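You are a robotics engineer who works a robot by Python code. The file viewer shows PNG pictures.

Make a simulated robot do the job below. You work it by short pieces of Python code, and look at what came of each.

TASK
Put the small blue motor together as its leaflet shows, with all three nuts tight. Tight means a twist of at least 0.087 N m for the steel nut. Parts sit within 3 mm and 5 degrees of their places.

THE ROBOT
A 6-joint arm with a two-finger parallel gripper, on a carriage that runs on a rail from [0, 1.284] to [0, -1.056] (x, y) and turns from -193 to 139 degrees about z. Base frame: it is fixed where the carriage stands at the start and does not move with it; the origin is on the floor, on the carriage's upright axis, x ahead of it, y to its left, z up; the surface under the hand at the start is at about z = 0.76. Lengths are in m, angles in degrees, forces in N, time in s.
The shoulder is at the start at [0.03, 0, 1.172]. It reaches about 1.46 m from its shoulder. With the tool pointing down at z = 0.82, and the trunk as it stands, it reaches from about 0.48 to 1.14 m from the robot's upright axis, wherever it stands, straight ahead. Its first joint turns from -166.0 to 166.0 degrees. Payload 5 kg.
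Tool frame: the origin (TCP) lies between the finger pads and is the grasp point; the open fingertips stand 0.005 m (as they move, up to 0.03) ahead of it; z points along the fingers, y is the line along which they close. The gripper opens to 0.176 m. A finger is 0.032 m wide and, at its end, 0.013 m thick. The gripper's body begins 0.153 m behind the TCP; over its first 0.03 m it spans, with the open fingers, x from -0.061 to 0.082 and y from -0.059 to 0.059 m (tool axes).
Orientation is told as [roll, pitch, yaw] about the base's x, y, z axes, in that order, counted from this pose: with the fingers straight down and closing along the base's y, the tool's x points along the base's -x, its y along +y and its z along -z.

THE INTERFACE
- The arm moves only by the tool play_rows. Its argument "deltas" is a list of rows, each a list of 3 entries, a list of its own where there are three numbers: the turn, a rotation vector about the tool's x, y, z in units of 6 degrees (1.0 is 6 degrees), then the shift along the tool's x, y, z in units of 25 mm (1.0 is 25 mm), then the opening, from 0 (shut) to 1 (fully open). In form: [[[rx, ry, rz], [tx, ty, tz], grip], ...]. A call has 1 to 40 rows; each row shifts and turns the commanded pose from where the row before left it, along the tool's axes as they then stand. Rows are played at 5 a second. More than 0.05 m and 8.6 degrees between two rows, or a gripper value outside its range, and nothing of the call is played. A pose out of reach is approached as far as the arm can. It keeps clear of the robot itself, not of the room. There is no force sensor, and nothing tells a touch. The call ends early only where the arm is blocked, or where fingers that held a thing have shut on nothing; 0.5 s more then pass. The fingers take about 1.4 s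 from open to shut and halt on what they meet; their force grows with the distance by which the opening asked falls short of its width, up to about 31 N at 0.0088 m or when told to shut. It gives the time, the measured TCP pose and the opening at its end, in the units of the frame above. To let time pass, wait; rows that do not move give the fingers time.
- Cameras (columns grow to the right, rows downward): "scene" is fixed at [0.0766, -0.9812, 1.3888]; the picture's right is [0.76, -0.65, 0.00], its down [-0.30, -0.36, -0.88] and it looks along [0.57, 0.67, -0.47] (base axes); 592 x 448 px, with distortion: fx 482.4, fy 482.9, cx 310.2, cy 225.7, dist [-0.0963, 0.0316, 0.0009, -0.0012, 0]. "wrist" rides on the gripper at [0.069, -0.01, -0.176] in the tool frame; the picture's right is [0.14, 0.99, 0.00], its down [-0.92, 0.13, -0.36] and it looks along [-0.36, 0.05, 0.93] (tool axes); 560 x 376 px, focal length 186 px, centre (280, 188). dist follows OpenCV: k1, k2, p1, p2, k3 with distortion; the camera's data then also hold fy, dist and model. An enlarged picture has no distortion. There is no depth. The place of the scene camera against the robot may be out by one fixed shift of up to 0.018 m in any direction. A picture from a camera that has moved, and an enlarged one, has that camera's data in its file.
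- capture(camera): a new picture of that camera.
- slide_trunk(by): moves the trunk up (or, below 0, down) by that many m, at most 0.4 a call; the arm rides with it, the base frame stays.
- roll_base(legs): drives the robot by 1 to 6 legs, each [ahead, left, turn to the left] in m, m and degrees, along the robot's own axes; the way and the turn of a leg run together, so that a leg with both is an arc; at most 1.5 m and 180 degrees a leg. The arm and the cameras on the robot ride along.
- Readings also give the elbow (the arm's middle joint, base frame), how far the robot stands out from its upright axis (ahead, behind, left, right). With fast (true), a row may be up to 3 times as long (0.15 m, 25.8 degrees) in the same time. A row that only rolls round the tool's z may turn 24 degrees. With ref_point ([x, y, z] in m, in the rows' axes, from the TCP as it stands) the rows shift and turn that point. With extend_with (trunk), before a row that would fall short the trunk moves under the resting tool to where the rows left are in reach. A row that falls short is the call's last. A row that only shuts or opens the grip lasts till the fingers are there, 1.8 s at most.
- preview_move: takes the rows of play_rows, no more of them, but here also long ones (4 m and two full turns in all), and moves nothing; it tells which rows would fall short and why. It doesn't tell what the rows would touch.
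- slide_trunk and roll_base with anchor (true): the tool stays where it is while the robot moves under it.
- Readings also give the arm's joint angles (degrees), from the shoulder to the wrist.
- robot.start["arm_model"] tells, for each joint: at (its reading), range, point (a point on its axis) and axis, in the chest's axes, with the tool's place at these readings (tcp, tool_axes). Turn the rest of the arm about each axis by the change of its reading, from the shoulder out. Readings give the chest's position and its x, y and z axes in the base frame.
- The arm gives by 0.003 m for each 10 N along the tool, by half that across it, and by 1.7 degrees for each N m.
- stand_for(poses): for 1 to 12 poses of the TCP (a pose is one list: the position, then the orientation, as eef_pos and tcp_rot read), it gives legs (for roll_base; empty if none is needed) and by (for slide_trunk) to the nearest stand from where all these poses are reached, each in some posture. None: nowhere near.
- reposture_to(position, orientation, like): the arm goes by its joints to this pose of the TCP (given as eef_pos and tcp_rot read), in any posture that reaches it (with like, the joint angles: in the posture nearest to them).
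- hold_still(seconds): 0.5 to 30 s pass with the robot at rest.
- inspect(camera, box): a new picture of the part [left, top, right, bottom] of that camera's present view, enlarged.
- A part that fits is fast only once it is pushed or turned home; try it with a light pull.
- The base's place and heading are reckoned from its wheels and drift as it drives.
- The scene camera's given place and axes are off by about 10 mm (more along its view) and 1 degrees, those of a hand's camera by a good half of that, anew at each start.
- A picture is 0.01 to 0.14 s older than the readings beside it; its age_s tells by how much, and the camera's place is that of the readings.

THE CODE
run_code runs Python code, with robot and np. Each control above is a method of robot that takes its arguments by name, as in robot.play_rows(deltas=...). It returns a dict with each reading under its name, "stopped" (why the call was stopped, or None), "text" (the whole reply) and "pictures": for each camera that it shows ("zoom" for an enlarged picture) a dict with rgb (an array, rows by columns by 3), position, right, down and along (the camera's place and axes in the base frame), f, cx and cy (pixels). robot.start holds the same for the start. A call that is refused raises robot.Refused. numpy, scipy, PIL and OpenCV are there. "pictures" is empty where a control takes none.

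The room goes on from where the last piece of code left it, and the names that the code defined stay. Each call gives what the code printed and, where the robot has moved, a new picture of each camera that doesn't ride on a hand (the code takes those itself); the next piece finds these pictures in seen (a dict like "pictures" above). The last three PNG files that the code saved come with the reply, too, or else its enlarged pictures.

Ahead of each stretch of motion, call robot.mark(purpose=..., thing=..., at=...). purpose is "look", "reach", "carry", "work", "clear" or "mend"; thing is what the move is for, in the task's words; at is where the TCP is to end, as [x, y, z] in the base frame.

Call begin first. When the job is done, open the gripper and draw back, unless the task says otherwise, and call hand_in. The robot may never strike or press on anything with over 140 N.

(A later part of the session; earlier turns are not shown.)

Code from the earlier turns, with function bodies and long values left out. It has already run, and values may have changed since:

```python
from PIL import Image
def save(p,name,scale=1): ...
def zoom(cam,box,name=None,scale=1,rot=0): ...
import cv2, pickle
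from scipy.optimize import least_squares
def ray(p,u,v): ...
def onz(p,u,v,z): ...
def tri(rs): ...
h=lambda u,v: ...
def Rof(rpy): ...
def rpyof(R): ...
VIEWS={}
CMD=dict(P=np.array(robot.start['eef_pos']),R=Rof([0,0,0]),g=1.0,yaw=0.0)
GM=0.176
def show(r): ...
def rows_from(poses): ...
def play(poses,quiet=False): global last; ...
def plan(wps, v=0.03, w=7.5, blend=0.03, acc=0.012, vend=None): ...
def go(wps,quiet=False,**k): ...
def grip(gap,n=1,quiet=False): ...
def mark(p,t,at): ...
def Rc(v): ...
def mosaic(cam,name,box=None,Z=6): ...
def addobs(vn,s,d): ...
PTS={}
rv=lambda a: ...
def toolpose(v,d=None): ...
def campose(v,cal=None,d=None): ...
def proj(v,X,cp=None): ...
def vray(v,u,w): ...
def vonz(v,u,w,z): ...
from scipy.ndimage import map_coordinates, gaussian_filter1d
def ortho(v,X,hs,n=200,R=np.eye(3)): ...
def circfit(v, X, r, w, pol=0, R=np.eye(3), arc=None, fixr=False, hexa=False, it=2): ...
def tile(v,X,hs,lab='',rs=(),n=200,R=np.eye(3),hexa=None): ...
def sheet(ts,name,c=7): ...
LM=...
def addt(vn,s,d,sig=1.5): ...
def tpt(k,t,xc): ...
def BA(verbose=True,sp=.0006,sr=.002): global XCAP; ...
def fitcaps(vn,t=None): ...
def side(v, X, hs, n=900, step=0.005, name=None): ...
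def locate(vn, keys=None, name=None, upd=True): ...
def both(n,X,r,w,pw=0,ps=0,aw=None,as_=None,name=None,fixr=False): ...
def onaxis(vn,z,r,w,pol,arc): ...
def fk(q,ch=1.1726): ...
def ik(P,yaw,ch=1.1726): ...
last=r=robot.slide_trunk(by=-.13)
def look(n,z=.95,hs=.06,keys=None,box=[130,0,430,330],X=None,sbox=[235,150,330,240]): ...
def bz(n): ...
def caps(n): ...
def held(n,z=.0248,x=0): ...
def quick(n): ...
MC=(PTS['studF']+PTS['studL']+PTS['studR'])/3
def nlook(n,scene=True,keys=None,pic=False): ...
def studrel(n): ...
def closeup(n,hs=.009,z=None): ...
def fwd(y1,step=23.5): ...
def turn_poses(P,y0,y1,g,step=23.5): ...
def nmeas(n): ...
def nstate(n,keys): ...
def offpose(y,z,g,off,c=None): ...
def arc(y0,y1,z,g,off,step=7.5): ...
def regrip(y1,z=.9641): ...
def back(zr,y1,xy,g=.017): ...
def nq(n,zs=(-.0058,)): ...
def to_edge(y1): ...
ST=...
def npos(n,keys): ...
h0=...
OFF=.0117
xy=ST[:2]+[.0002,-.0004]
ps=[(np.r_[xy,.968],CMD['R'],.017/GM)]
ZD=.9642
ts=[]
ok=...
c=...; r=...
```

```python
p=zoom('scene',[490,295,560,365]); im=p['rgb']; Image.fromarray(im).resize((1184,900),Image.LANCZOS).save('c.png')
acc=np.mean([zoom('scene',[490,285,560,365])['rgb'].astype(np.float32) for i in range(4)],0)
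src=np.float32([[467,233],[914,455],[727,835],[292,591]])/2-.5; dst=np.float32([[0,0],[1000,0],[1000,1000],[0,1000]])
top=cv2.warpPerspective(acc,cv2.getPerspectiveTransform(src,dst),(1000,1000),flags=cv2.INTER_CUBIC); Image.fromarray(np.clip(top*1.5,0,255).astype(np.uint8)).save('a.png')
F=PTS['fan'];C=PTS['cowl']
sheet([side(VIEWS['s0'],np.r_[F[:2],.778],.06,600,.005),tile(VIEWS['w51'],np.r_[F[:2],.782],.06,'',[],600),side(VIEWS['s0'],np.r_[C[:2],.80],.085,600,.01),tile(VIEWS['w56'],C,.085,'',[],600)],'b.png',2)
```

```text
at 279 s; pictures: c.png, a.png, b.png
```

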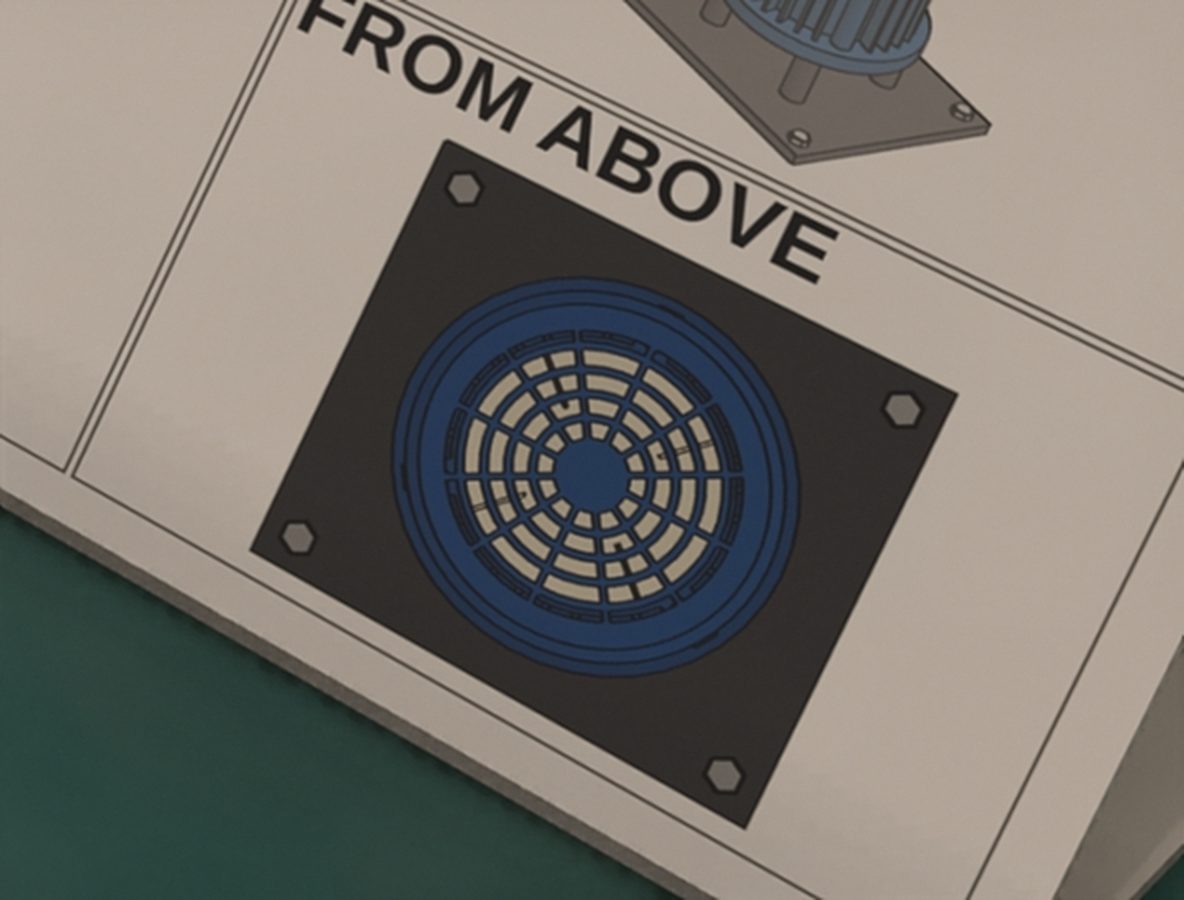

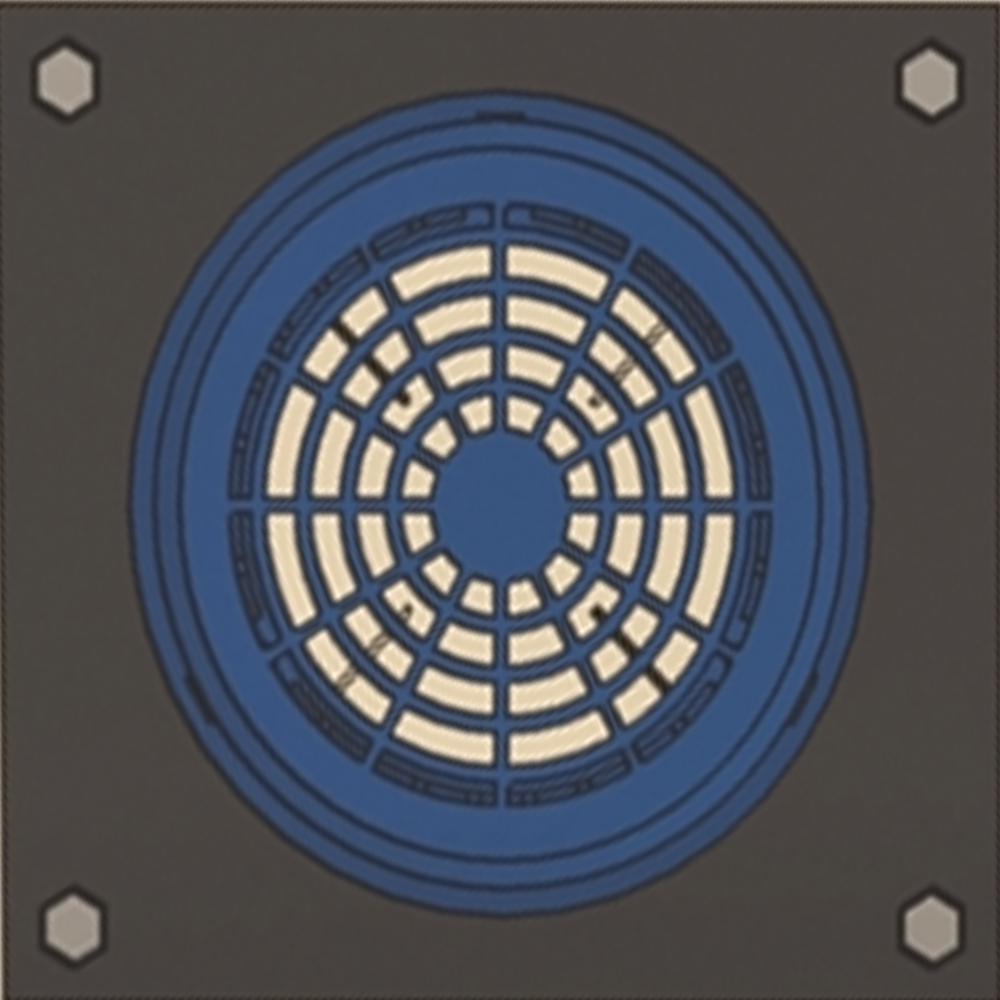

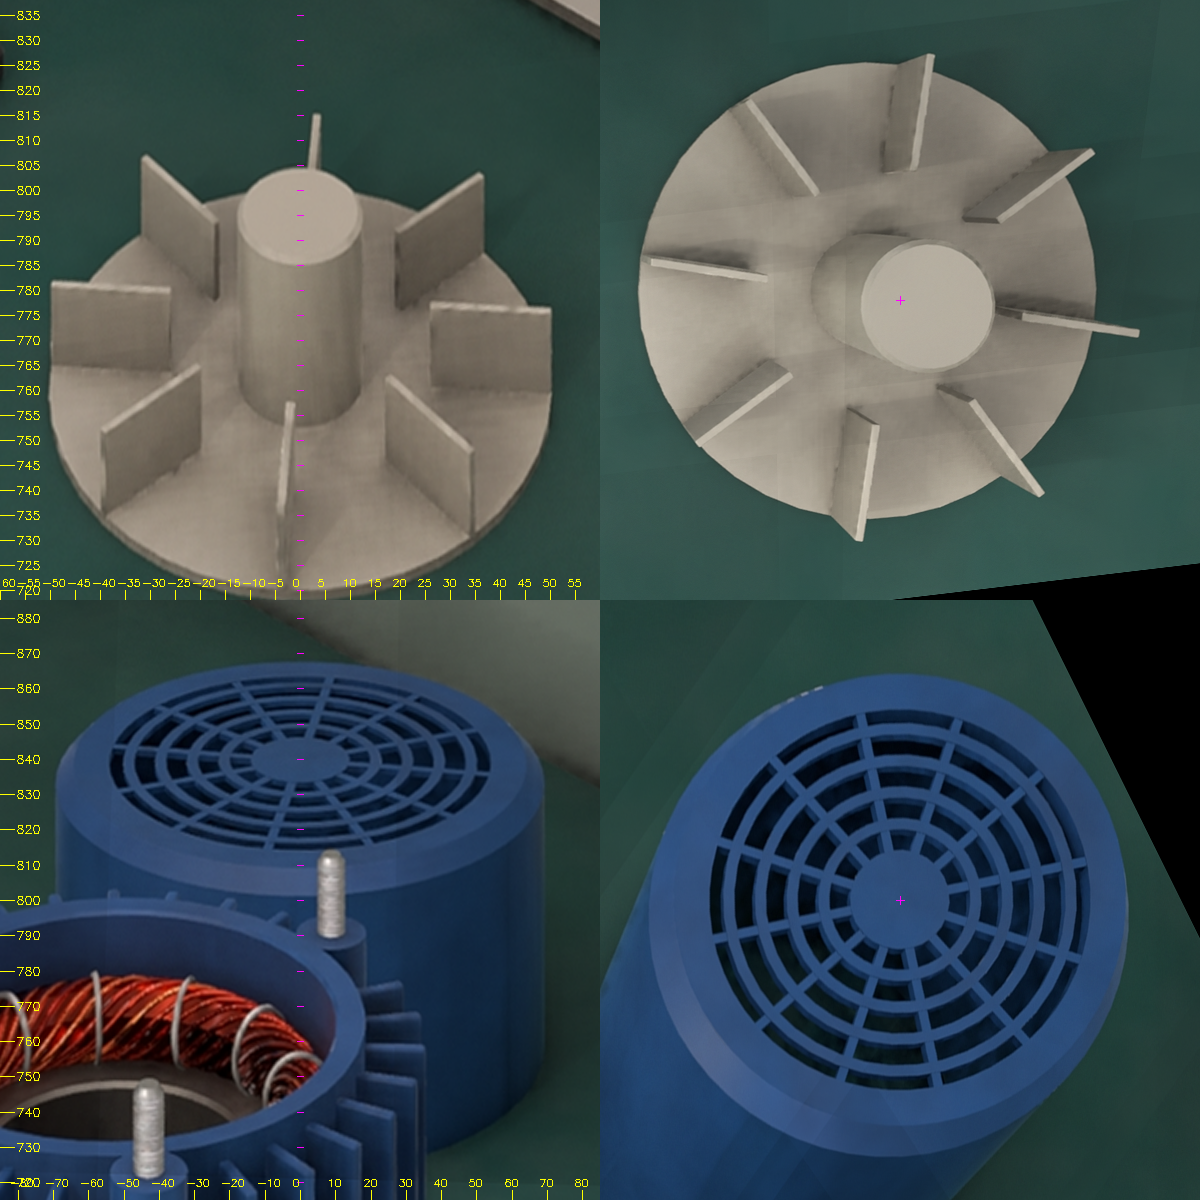

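```python
p=CMD['P'].copy(); mark('clear','third nut',p+[0,0,.03])
r=play([(p+[0,0,.001],CMD['R'],.018/GM)],True); c=nq('65')
yf=-135.
mark('reach','fan',np.r_[F[:2],.811])
r=go([(np.r_[p[:2],1.0],-138,.02),([.62,-.44,.99],yf,.04),(np.r_[F[:2],.91],yf,.04),(np.r_[F[:2],.832],yf,.04)],v=.03,blend=.02,vend=.003)
v=mosaic('wrist','w66',[100,60,460,340]); save(v,'a.png',.5)
s=mosaic('scene','s66',[330,240,425,345]); side(s,np.r_[F[:2],.81],.05,700,.005,'b.png')
locate('w66',['fan'],upd=False); P,R=toolpose(v); print(R.T@(F-P)); print(caps('66'))
```

```text
65: TCP z 964.60 nut top-stud top -6.24 miss 0.02 hex vs pads 10.4 hex world 22.4 r 5.07 inl 0.87/1.00 stud in tool [11.82  0.96 18.77] gap 0.0176
t 282.8 pos [0.6579, -0.469, 0.8306] rot [0.1, 0.0, -134.5] gap 0.0411 q [36.8, 40.7, 0.0, 101.3, 0.0, 37.9, 97.8] stopped None | err mm [ 0.1  0.2 -1.4]
Traceback (most recent call last):
  File "code78", line 9, in <module>
    locate('w66',['fan'],upd=False); P,R=toolpose(v); print(R.T@(F-P)); print(caps('66'))
    ~~~~~~^^^^^^^^^^^^^^^^^^^^^^^^^
  File "code16", line 15, in locate
    s=least_squares(lambda d:np.r_[((proj(v,X,campose(v,None,d))-U)/.5).ravel(),d[:3]/np.array([.001,.001,.003]),d[3:]/.003],np.zeros(6),x_scale=.001,loss='soft_l1',f_scale=2); v['d']=s.x
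  File "code16", line 15, in <lambda>
    s=least_squares(lambda d:np.r_[((proj(v,X,campose(v,None,d))-U)/.5).ravel(),d[:3]/np.array([.001,.001,.003]),d[3:]/.003],np.zeros(6),x_scale=.001,loss='soft_l1',f_scale=2); v['d']=s.x
                                     ~~~~^^^^^^^^^^^^^^^^^^^^^^^
  File "code10", line 21, in proj
    o,R=cp or campose(v); c=(np.asarray(X)-o)@R
                             ~~~~~~~~~~~~~^~
ValueError: operands could not be broadcast together with shapes (0,) (3,)
at 283 s; pictures: scene, a.png, b.png
```

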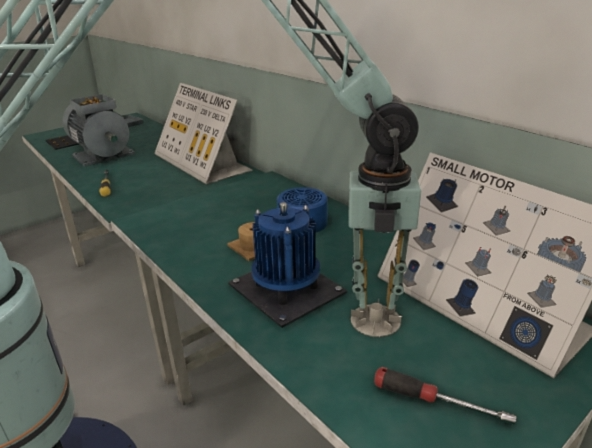

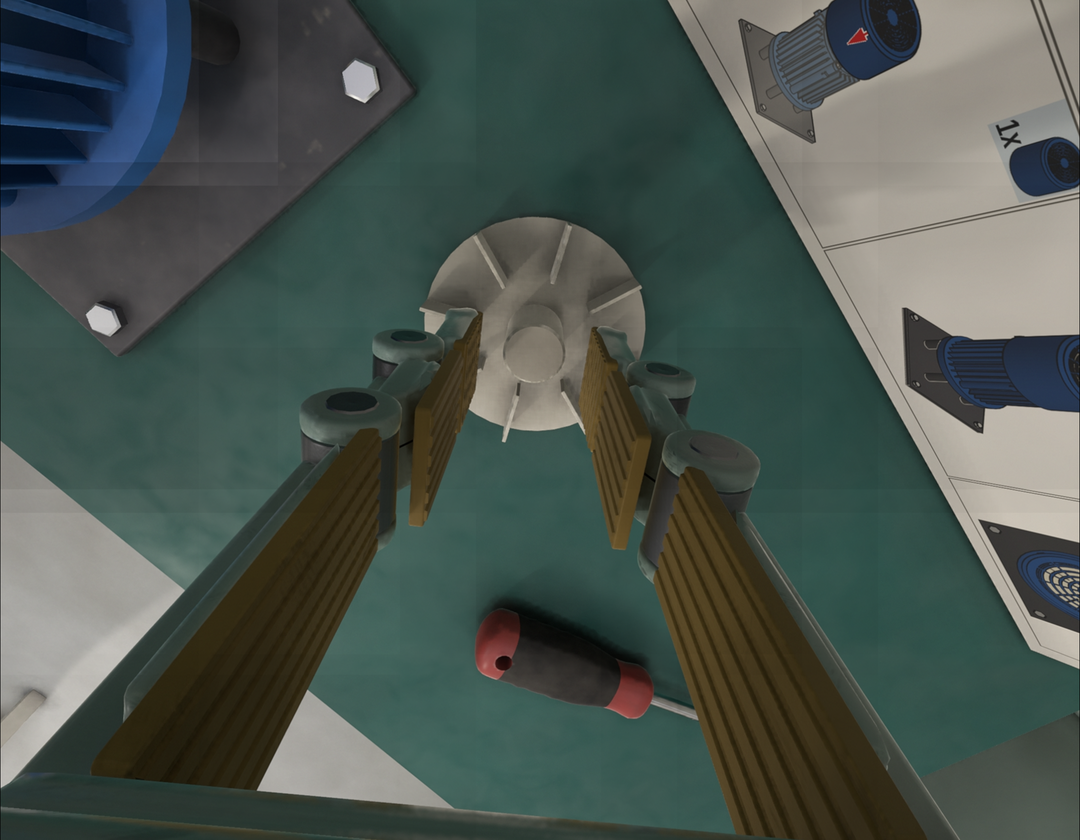

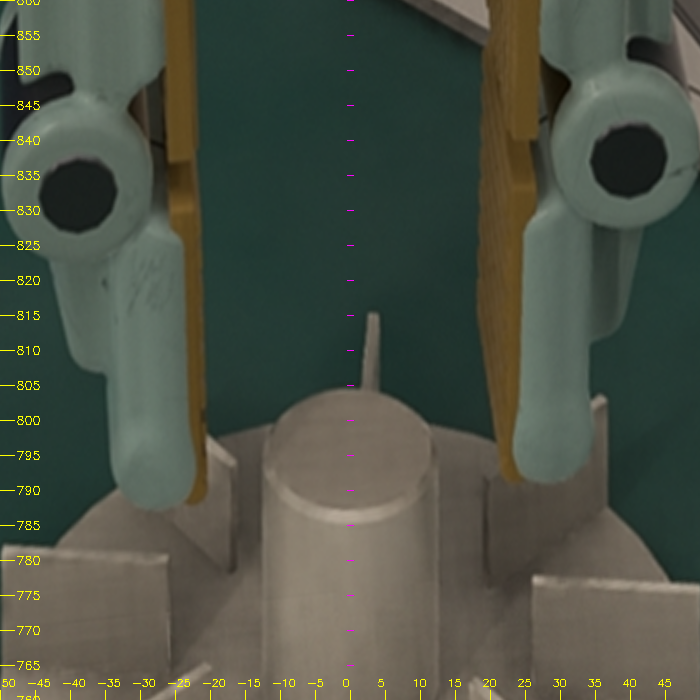

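```python
v=VIEWS['w66']; f=circfit(v,np.r_[F[:2],.7623],.05,.002,(-1,0,0)); P,R=toolpose(v); e=f['X'][:2]-P[:2]; print(e*1e3,f['r'],f['inl'])
t=np.r_[F[:2]+np.clip(e*.6,-.001,.001),.8115]
r=go([(t,yf,.035)],v=.008,acc=.004)
r=grip(0)
if .022<r['finger_gap']<.028:
    mark('carry','fan',np.r_[MC[:2],.997]); xy=MC[:2]+[.0004,-.001]; yq=-127.
    r=go([(np.r_[t[:2],1.045],-131,0),(np.r_[xy,1.05],yq,0),(np.r_[xy,1.026],yq,0)],blend=.05,vend=.002)
    KG=['cowl','wood','studF','studL','studR']
    v=mosaic('wrist','w67',[40,0,430,300]); locate('w67',KG,'c.png',upd=False); save(v,'a.png',.5)
    s=mosaic('scene','s67',[235,150,330,240]); side(s,np.r_[MC[:2],.975],.065,900,.005,'b.png')
    Y,t1=both('67',np.r_[MC[:2],.977],.05,.002,(-1,0,0),(-1,0,0),as_=[(-30,130)])
```

```text
[-0.221  -1.0952] 0.05026933432059203 0.9397590361445783
t 283.9 pos [0.6564, -0.4681, 0.8085] rot [0.1, 0.0, -134.5] gap 0.0361 q [36.8, 42.0, 0.0, 101.7, 0.0, 36.2, 97.8] stopped None | err mm [-1.3  1.7 -3. ]
t 284.7 pos [0.6563, -0.4681, 0.8086] rot [0.1, 0.0, -134.5] gap 0.0248 q [36.8, 42.0, 0.0, 101.8, 0.0, 36.1, 97.8] stopped None | err mm [-1.4  1.7 -2.9]
t 288.7 pos [0.5895, -0.2664, 1.0223] rot [0.0, 0.0, -126.9] gap 0.0248 q [25.4, 18.2, 0.0, 115.0, 0.0, 46.7, 101.5] stopped None | err mm [-0.6 -0.7 -3.7]
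w67 d [  1.64   1.71   3.69 -10.58  10.34   3.5 ] {'wood': 0.2, 'studF': 0.6, 'studL': 1.0}
[ 0.5894 -0.2664  0.9766] off axis mm [-0.27 -1.65] miss 0.35 r 51.37 51.86 inl 0.8 0.22
at 289 s; pictures: scene, c.png, a.png, b.png
```

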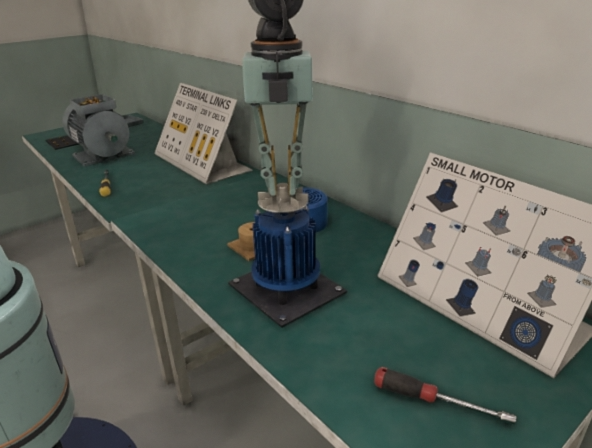

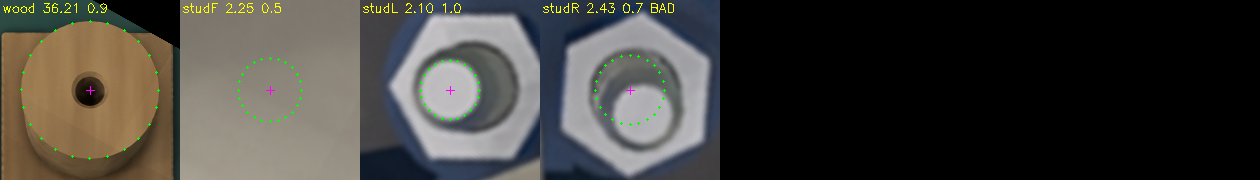

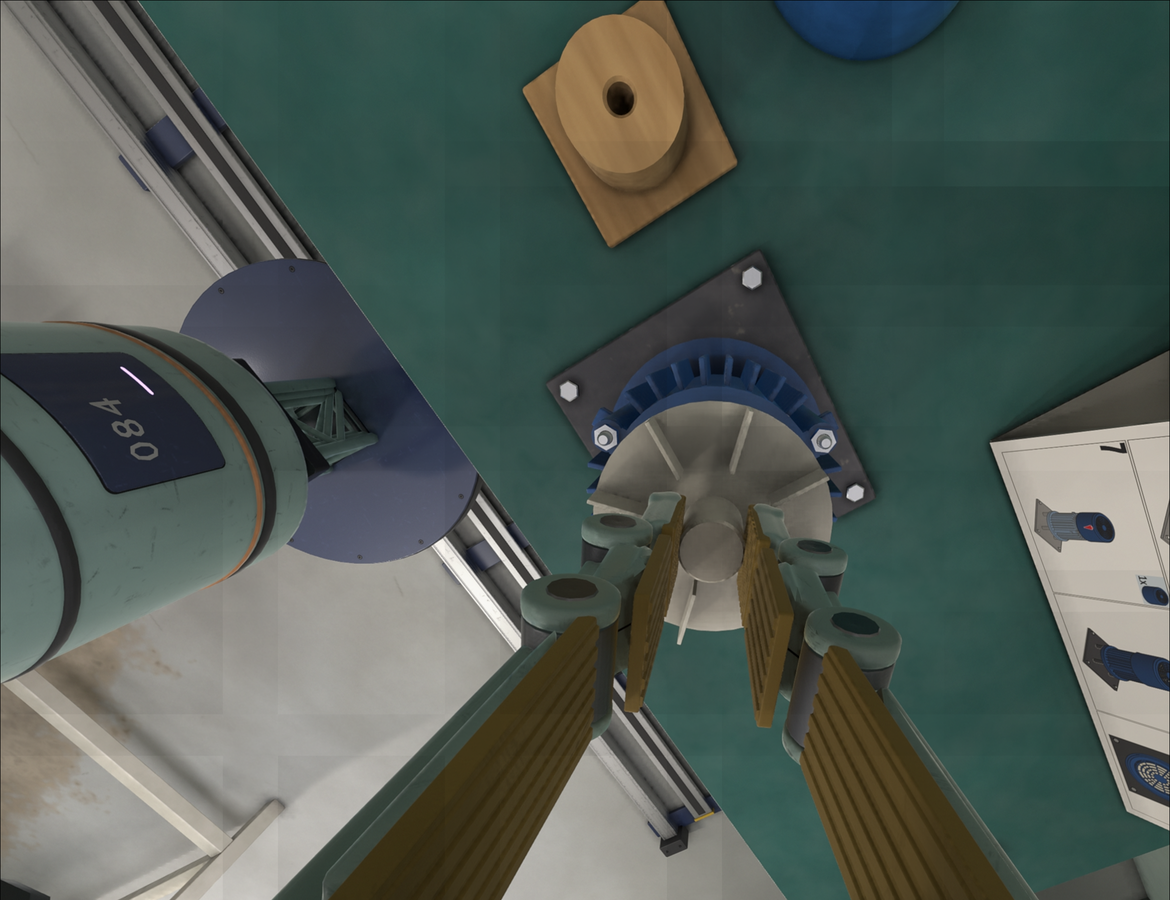

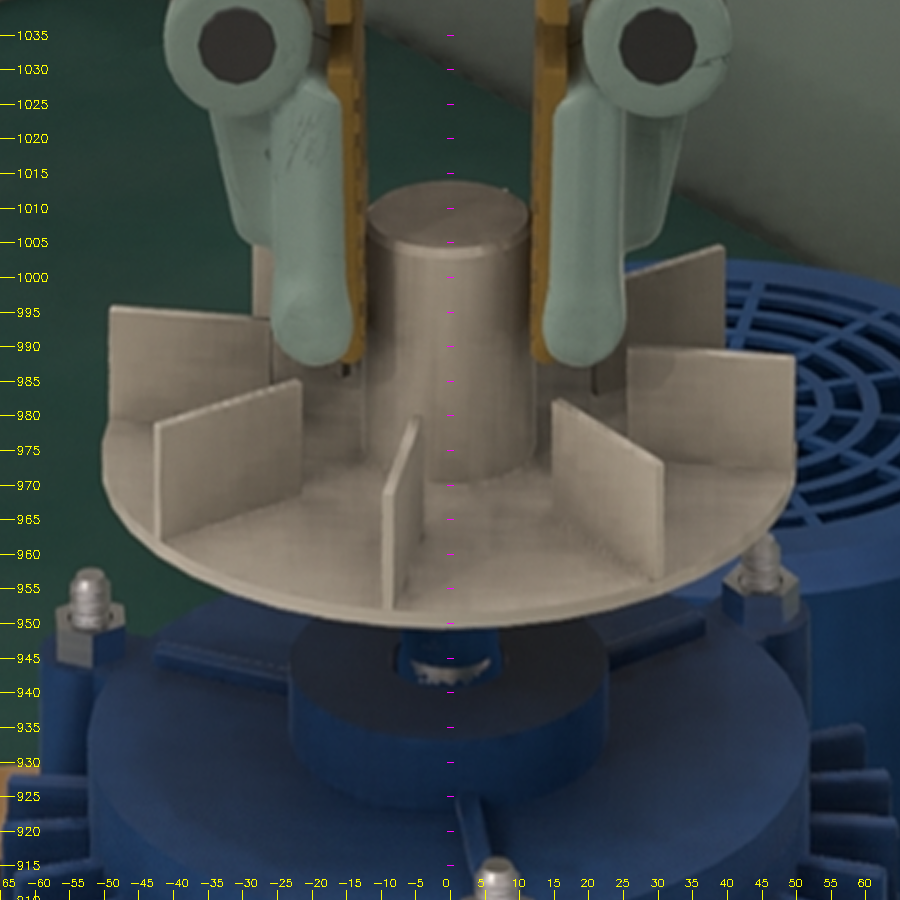

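```python
PTS['bolt4']=PTS['bolt2']+PTS['bolt3']-PTS['bolt1']
def locate2(vn,keys,bolts,d0=None):
    v=VIEWS[vn]; v['d']=np.zeros(6) if d0 is None else np.array(d0,float)
    for rep in range(3):
        X=[];U=[];S=[];N=[]
        for k in bolts:
            p=PTS['bolt%d'%k]-[0,0,.0007]; f=circfit(v,p,.0068,.002,-1,hexa=True)
            if f['inl']>.3: X.append(p);U.append(f['uv']);S.append(.8);N.append(k)
        for k in keys:
            r,w,pol=LM[k]; offs=[(a,b) for a in(-.001,0,.001) for b in(-.001,0,.001)] if r<.003 and rep<2 else [(0,0)]
            f=max([circfit(v,PTS[k]+[a,b,0],r,w,pol) for a,b in offs],key=lambda f:f['inl']-abs(f['r']-r*1.02)*2e3)
            if f['inl']>.6 and abs(f['r']-r)<.00015+.012*r: X.append(PTS[k]);U.append(f['uv']);S.append(.5);N.append(k)
        X=np.array(X);U=np.array(U);S=np.array(S)[:,None]
        s=least_squares(lambda d:np.r_[((proj(v,X,campose(v,None,d))-U)/S).ravel(),d[:3]/np.array([.0015,.0015,.005]),d[3:]/.005],v['d'],x_scale=.001,loss='soft_l1',f_scale=2); v['d']=s.x
    print(vn,'d',np.round(s.x*1e3,2),dict(zip(N,np.round(np.abs(s.fun[:-6].reshape(-1,2)*S).max(1),1).tolist())))
locate2('w67',['wood','studL','studR'],[2,3,4])
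def fanpos(n,dz=.0485):
    P,R=toolpose(VIEWS['w'+n])
    Y,t1=both(n,np.r_[P[:2],P[2]-dz+.0324],.012,.0007,0,0)
    f=circfit(VIEWS['w'+n],Y-[0,0,.0324],.05,.002,(-1,0,0),arc=[(-10,120),(200,260)]); print('disc',np.round((f['X']-MC)[:2]*1e3,2),round(f['r']*1e3,2),round(f['inl'],2),'hub top in tool',np.round(R.T@(Y-P)*1e3,2))
    sheet(t1+[tile(VIEWS['w'+n],f['X'],.06,'',[f['r']],300)],'c.png',3); return Y
Y=fanpos('67')
f=circfit(VIEWS['w42'],np.r_[MC[:2],.969],.0055,.001,-1); print('shaft',(f['X']-MC)*1e3,f['r'])
```

```text
w67 d [-0.56  0.94 -2.1  -1.68 -1.3   4.64] {2: 0.6, 3: 0.8, 4: 1.8, 'wood': 0.3, 'studL': 0.2, 'studR': 0.2}
[ 0.5893 -0.265   1.0082] off axis mm [-0.43 -0.31] miss 0.06 r 12.27 12.48 inl 0.58 0.59
disc [-0.54 -0.74] 50.16 0.94 hub top in tool [-0.35 -0.1  15.73]
shaft [ 0.2108  0.0301 23.1727] 0.005508375780442237
at 289 s; pictures: c.png
```

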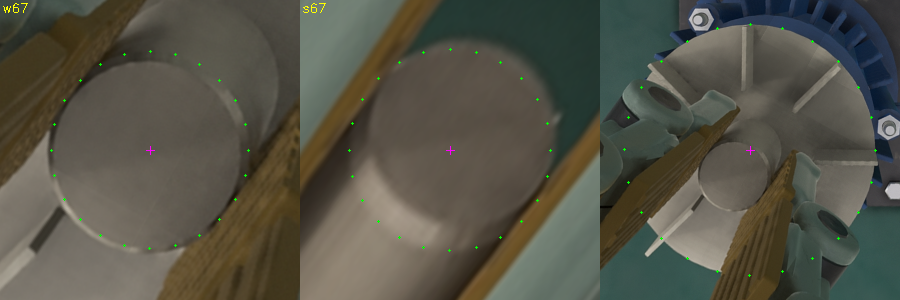

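```python
xy=xy+[.0005,.0005]
r=go([(np.r_[xy,1.0235],yq,0),(np.r_[xy,1.002],yq,0)],v=.003,acc=.0012)
def flook(n):
    v=mosaic('wrist','w'+n,[190,0,370,250]); locate2('w'+n,['wood','studL','studR'],[2,3,4],np.r_[-.0005,.0008,last['eef_pos'][2]-CMD['P'][2]+.0016,0,0,.004]); save(v,'a.png',.6)
    s=mosaic('scene','s'+n,[235,150,330,240]); side(s,np.r_[MC[:2],.96],.065,900,.005,'b.png'); return fanpos(n,.0475)
Y=flook('68')
```

```text
t 291.1 pos [0.5901, -0.2641, 0.9984] rot [0.0, 0.0, -126.7] gap 0.0248 q [25.3, 19.5, 0.0, 116.5, -0.1, 43.9, 101.6] stopped None | err mm [-0.5  1.1 -3.6]
w68 d [-0.95  1.74 -1.07 -3.49 -2.2   5.65] {2: 0.8, 3: 0.5, 4: 1.1, 'wood': 0.4, 'studL': 0.2, 'studR': 0.2}
[ 0.5896 -0.2636  0.9859] off axis mm [-0.13  1.13] miss 0.02 r 12.18 11.51 inl 0.62 0.74
disc [-0.24  0.65] 50.0 0.94 hub top in tool [-0.12 -0.06 14.99]
at 291 s; pictures: scene, a.png, b.png, c.png
```

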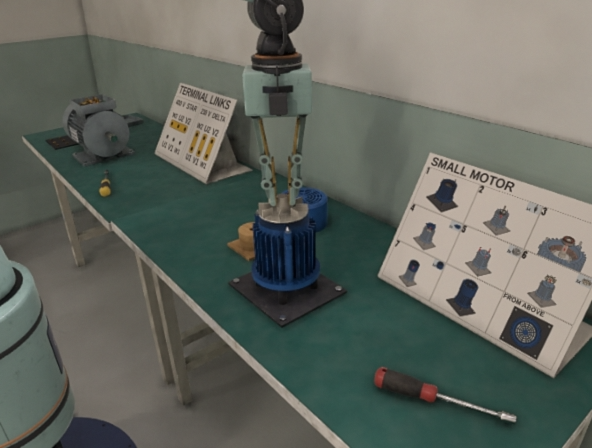

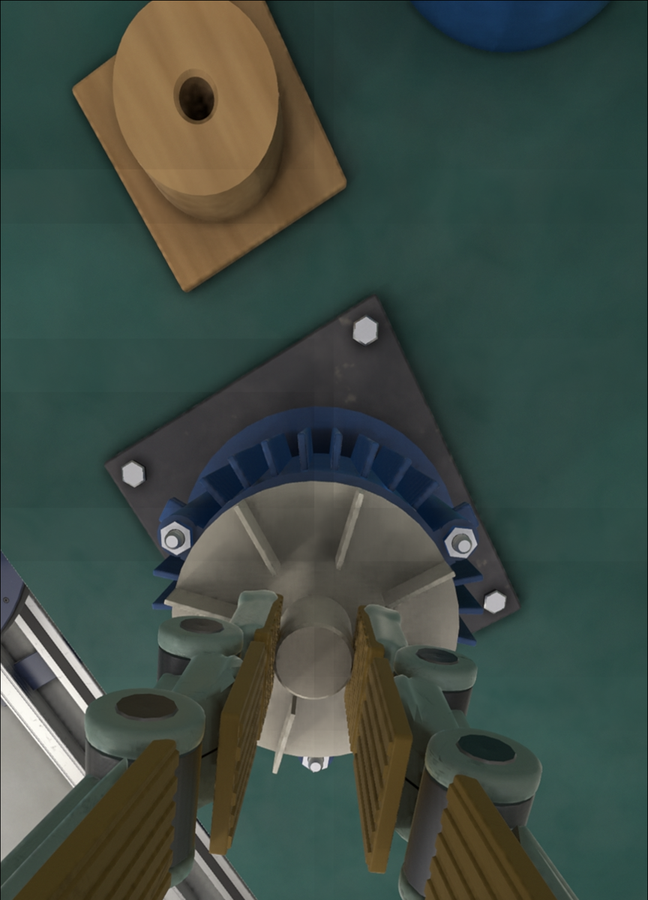

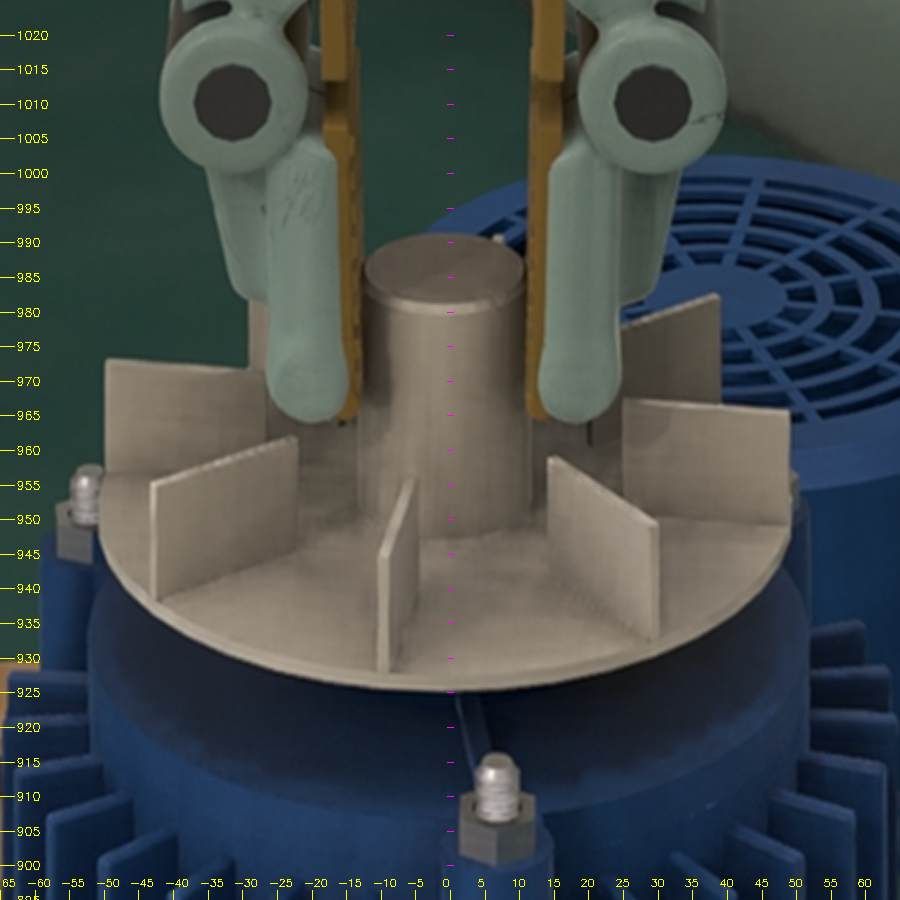

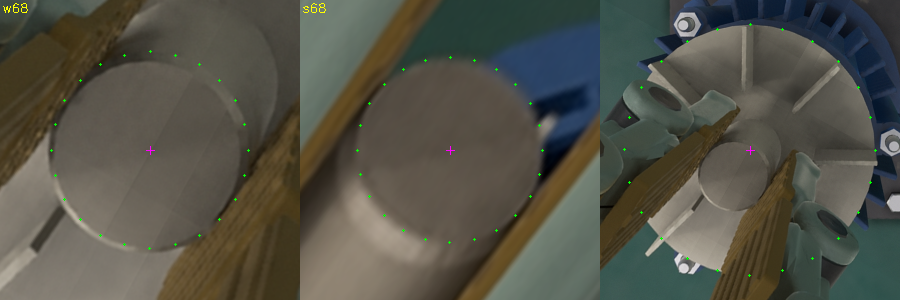

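```python
xy=xy+[.0004,-.0006]
mark('work','fan',np.r_[xy,.996])
r=go([(np.r_[xy,1.0005],yq,0),(np.r_[xy,.9915],yq,0)],v=.002,acc=.001)
Y=flook('69')
```

```text
t 292.5 pos [0.5898, -0.2643, 0.9958] rot [0.1, 0.1, -126.7] gap 0.0248 q [25.3, 19.9, 0.0, 116.5, 0.0, 43.5, 101.6] stopped None | err mm [-1.2  1.5  4.3]
w69 d [-0.8   1.82  5.94 -2.69 -2.12  5.1 ] {2: 0.7, 3: 0.8, 4: 1.8, 'wood': 0.3, 'studL': 0.3, 'studR': 0.2}
[ 0.5902 -0.2641  0.9825] off axis mm [0.45 0.66] miss 0.05 r 12.18 11.64 inl 0.58 0.61
disc [0.33 0.21] 49.98 0.94 hub top in tool [-0.06 -0.05 14.89]
at 293 s; pictures: scene, a.png, b.png, c.png
```

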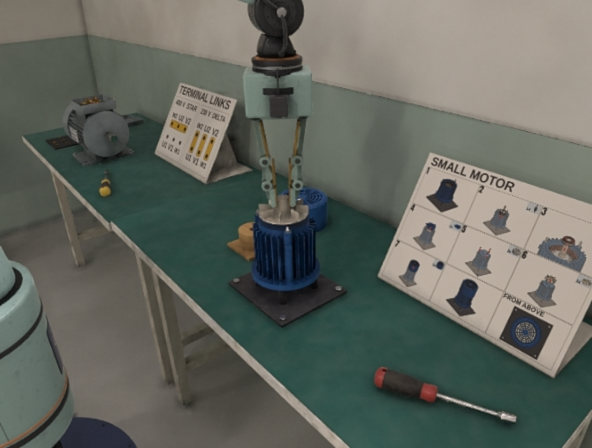

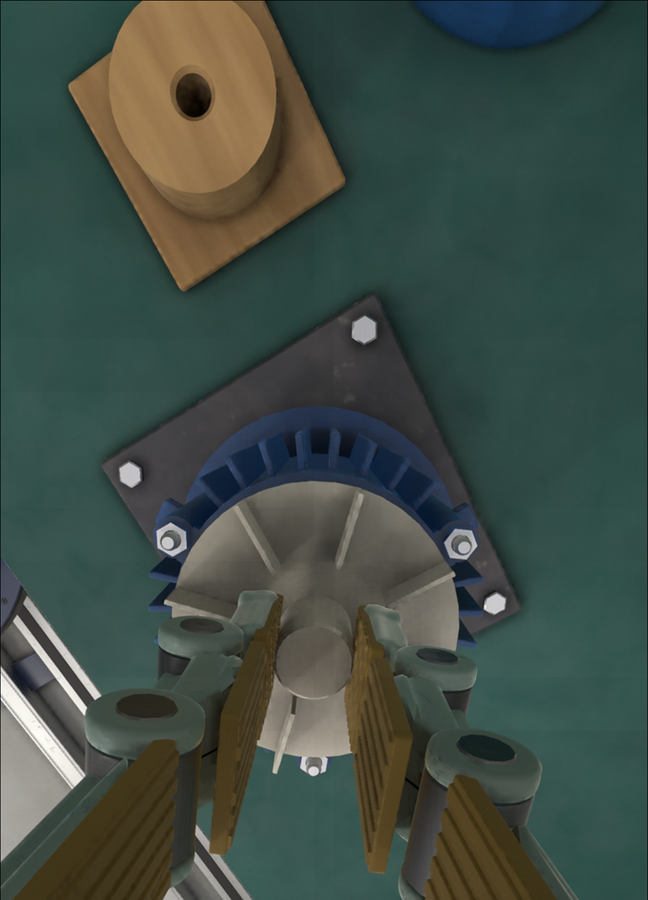

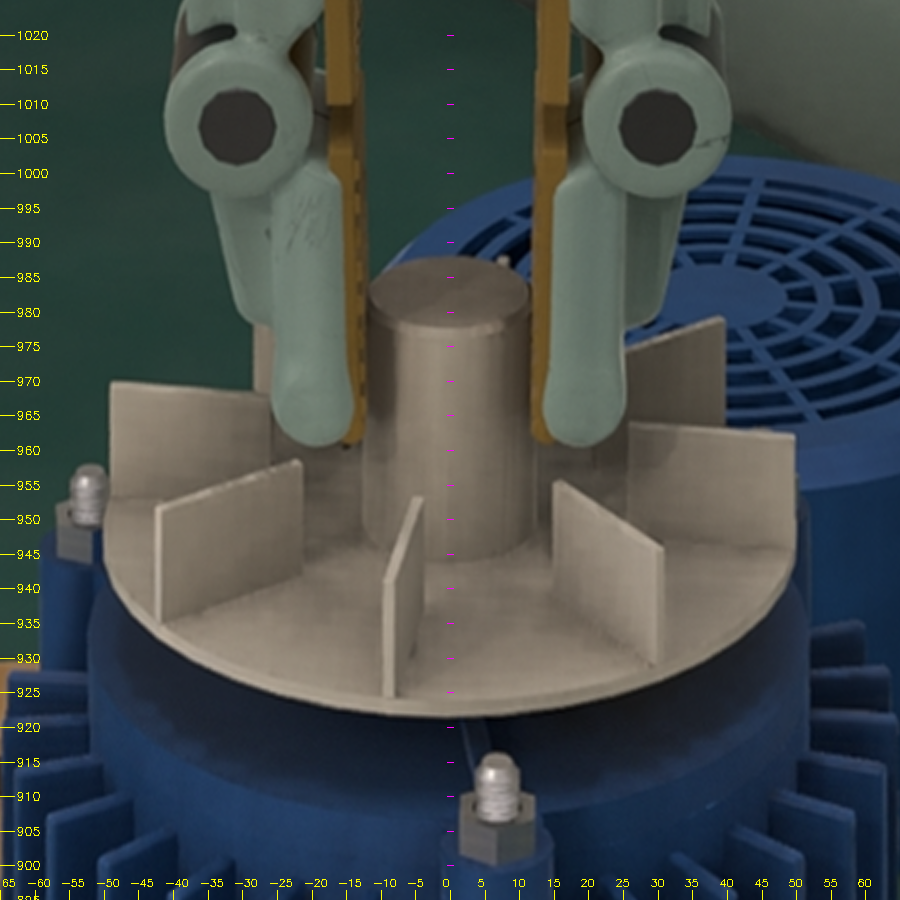

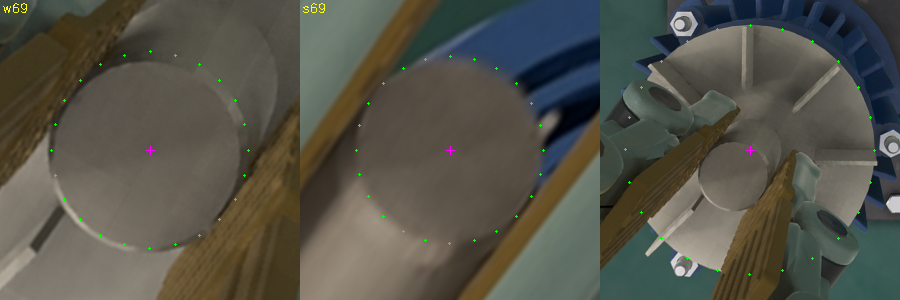

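```python
r=go([(np.r_[xy,.9998],yq,0)],v=.002,acc=.0008)
Y=flook('70')
```

```text
t 294.1 pos [0.59, -0.2638, 0.9959] rot [0.1, -0.1, -126.7] gap 0.0248 q [25.2, 19.8, 0.0, 116.6, -0.3, 43.6, 101.9] stopped None | err mm [-1.   2.  -3.9]
w70 d [-0.67  2.32 -2.29 -5.19 -1.19  5.2 ] {2: 0.7, 3: 0.7, 4: 1.8, 'wood': 0.3, 'studL': 0.2, 'studR': 0.2}
[ 0.5903 -0.2636  0.9826] off axis mm [0.57 1.12] miss 0.05 r 12.2 11.57 inl 0.6 0.55
disc [0.37 0.58] 50.01 0.94 hub top in tool [-0.06 -0.05 14.86]
at 294 s; pictures: scene, a.png, b.png, c.png
```

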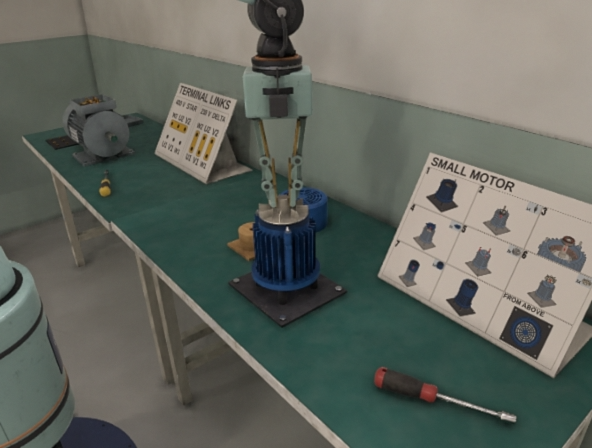

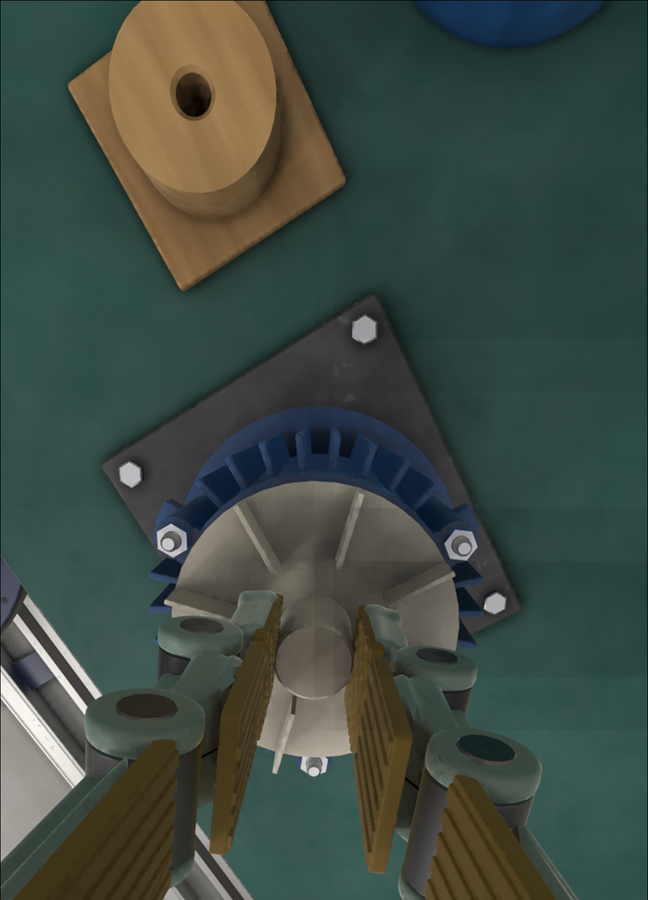

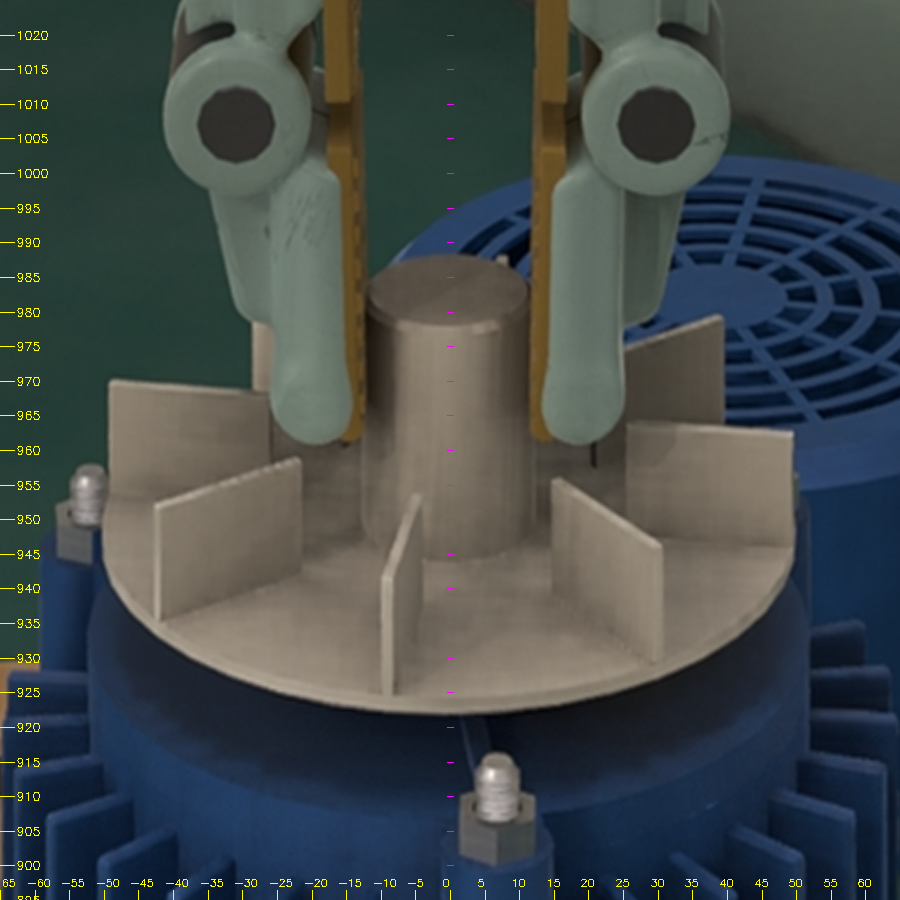

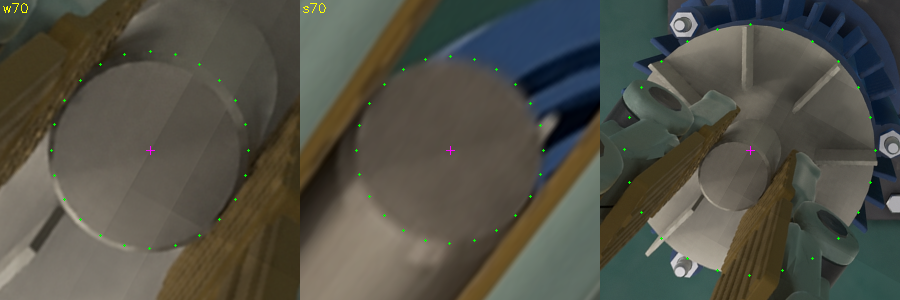

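```python
r=go([(np.r_[xy,1.001],yq,0)],v=.001,acc=.0006)
Y=flook('71')
```

```text
t 294.8 pos [0.59, -0.2639, 0.9959] rot [0.1, 0.0, -126.7] gap 0.0248 q [25.2, 19.8, 0.0, 116.6, -0.2, 43.6, 101.8] stopped None | err mm [-1.   1.9 -5.1]
w71 d [-0.63  2.21 -3.44 -4.59 -0.99  5.24] {2: 0.8, 3: 0.6, 4: 1.7, 'wood': 0.3, 'studL': 0.2, 'studR': 0.2}
[ 0.5904 -0.2638  0.9827] off axis mm [0.66 0.96] miss 0.09 r 12.18 11.72 inl 0.54 0.48
disc [0.41 0.5 ] 50.01 0.94 hub top in tool [-0.08  0.03 14.85]
at 295 s; pictures: scene, a.png, b.png, c.png
```

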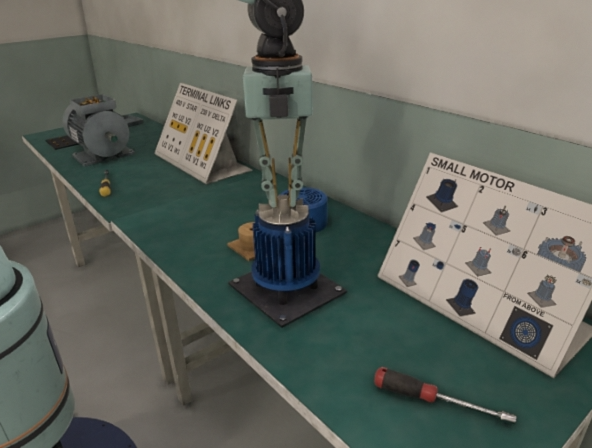

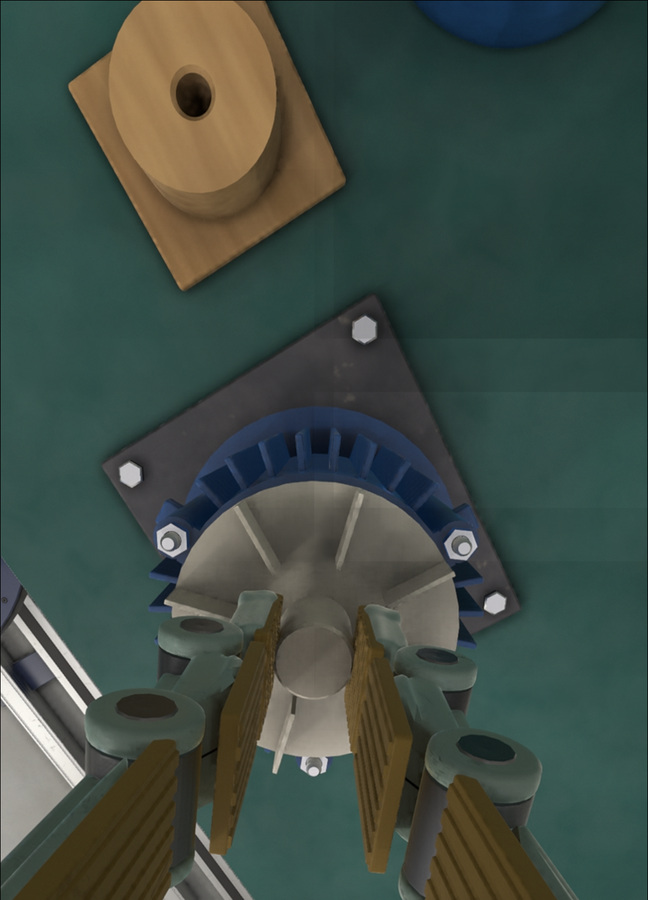

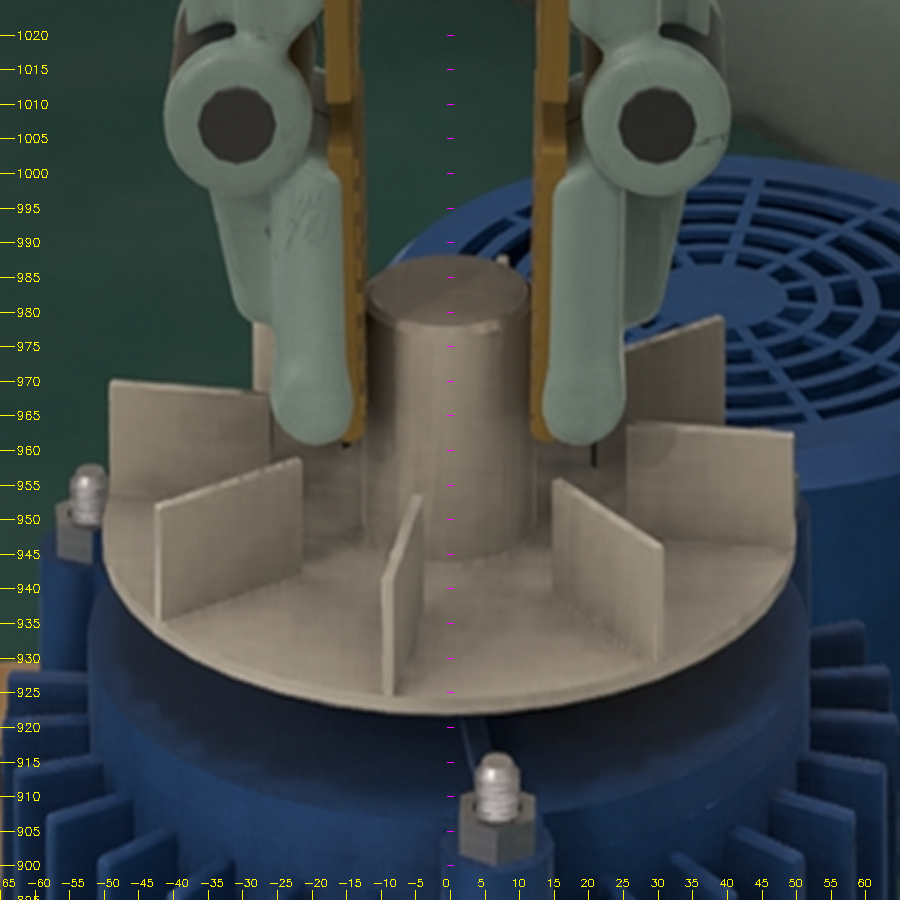

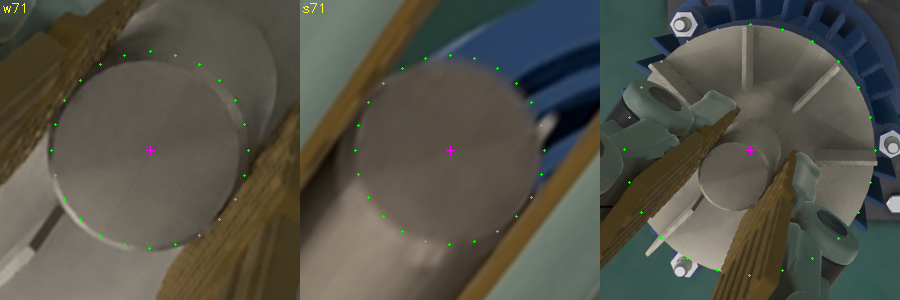

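```python
def edge_z(vn,C,r,z0,w,pol=-1,span=35):
    v=VIEWS[vn]; o=campose(v)[0]; a0=np.arctan2(o[1]-C[1],o[0]-C[0]); a=a0+np.radians(np.linspace(-span,span,41)); zs=np.linspace(z0-w,z0+w,121)
    X=np.stack([np.c_[C[0]+r*np.cos(a),C[1]+r*np.sin(a),np.full(len(a),z)] for z in zs]); uv=proj(v,X).astype(np.float32)-.5
    S=cv2.remap(v['rgb'].astype(np.float32),uv[...,0],uv[...,1],cv2.INTER_CUBIC)[...,0].mean(1); g=gaussian_filter1d(S,2,order=1); return zs[np.argmax(g*pol)]
print('fan bottom on bench',edge_z('s0',F,.0501,.7603,.003,1),'now',edge_z('s69',MC+[.0003,.0002,0],.0501,.948,.003,1))
print('shield hub top',both('21',np.r_[MC[:2],.9447],.0228,.001,0,0)[0])
sheet([side(VIEWS['s16'],np.r_[MC[:2],.955],.018,700,.001),side(VIEWS['s21'],np.r_[MC[:2],.955],.018,700,.001)],'a.png',2)
sheet([side(VIEWS['s0'],np.r_[MC[:2]+.0695*np.array([-.5,-.866]),.9],.018,600,.002),tile(VIEWS['w13'],np.r_[MC[:2]+.065*np.array([-.5,-.866]),.905],.018,'',[],600)],'b.png',2)
```

```text
fan bottom on bench 0.7627499999999999 now 0.94755
[ 0.5895 -0.2649  0.9447] off axis mm [-0.17 -0.18] miss 0.06 r 23.06 23.06 inl 0.99 0.74
shield hub top [ 0.5895 -0.2649  0.9447]
at 295 s; pictures: a.png, b.png
```

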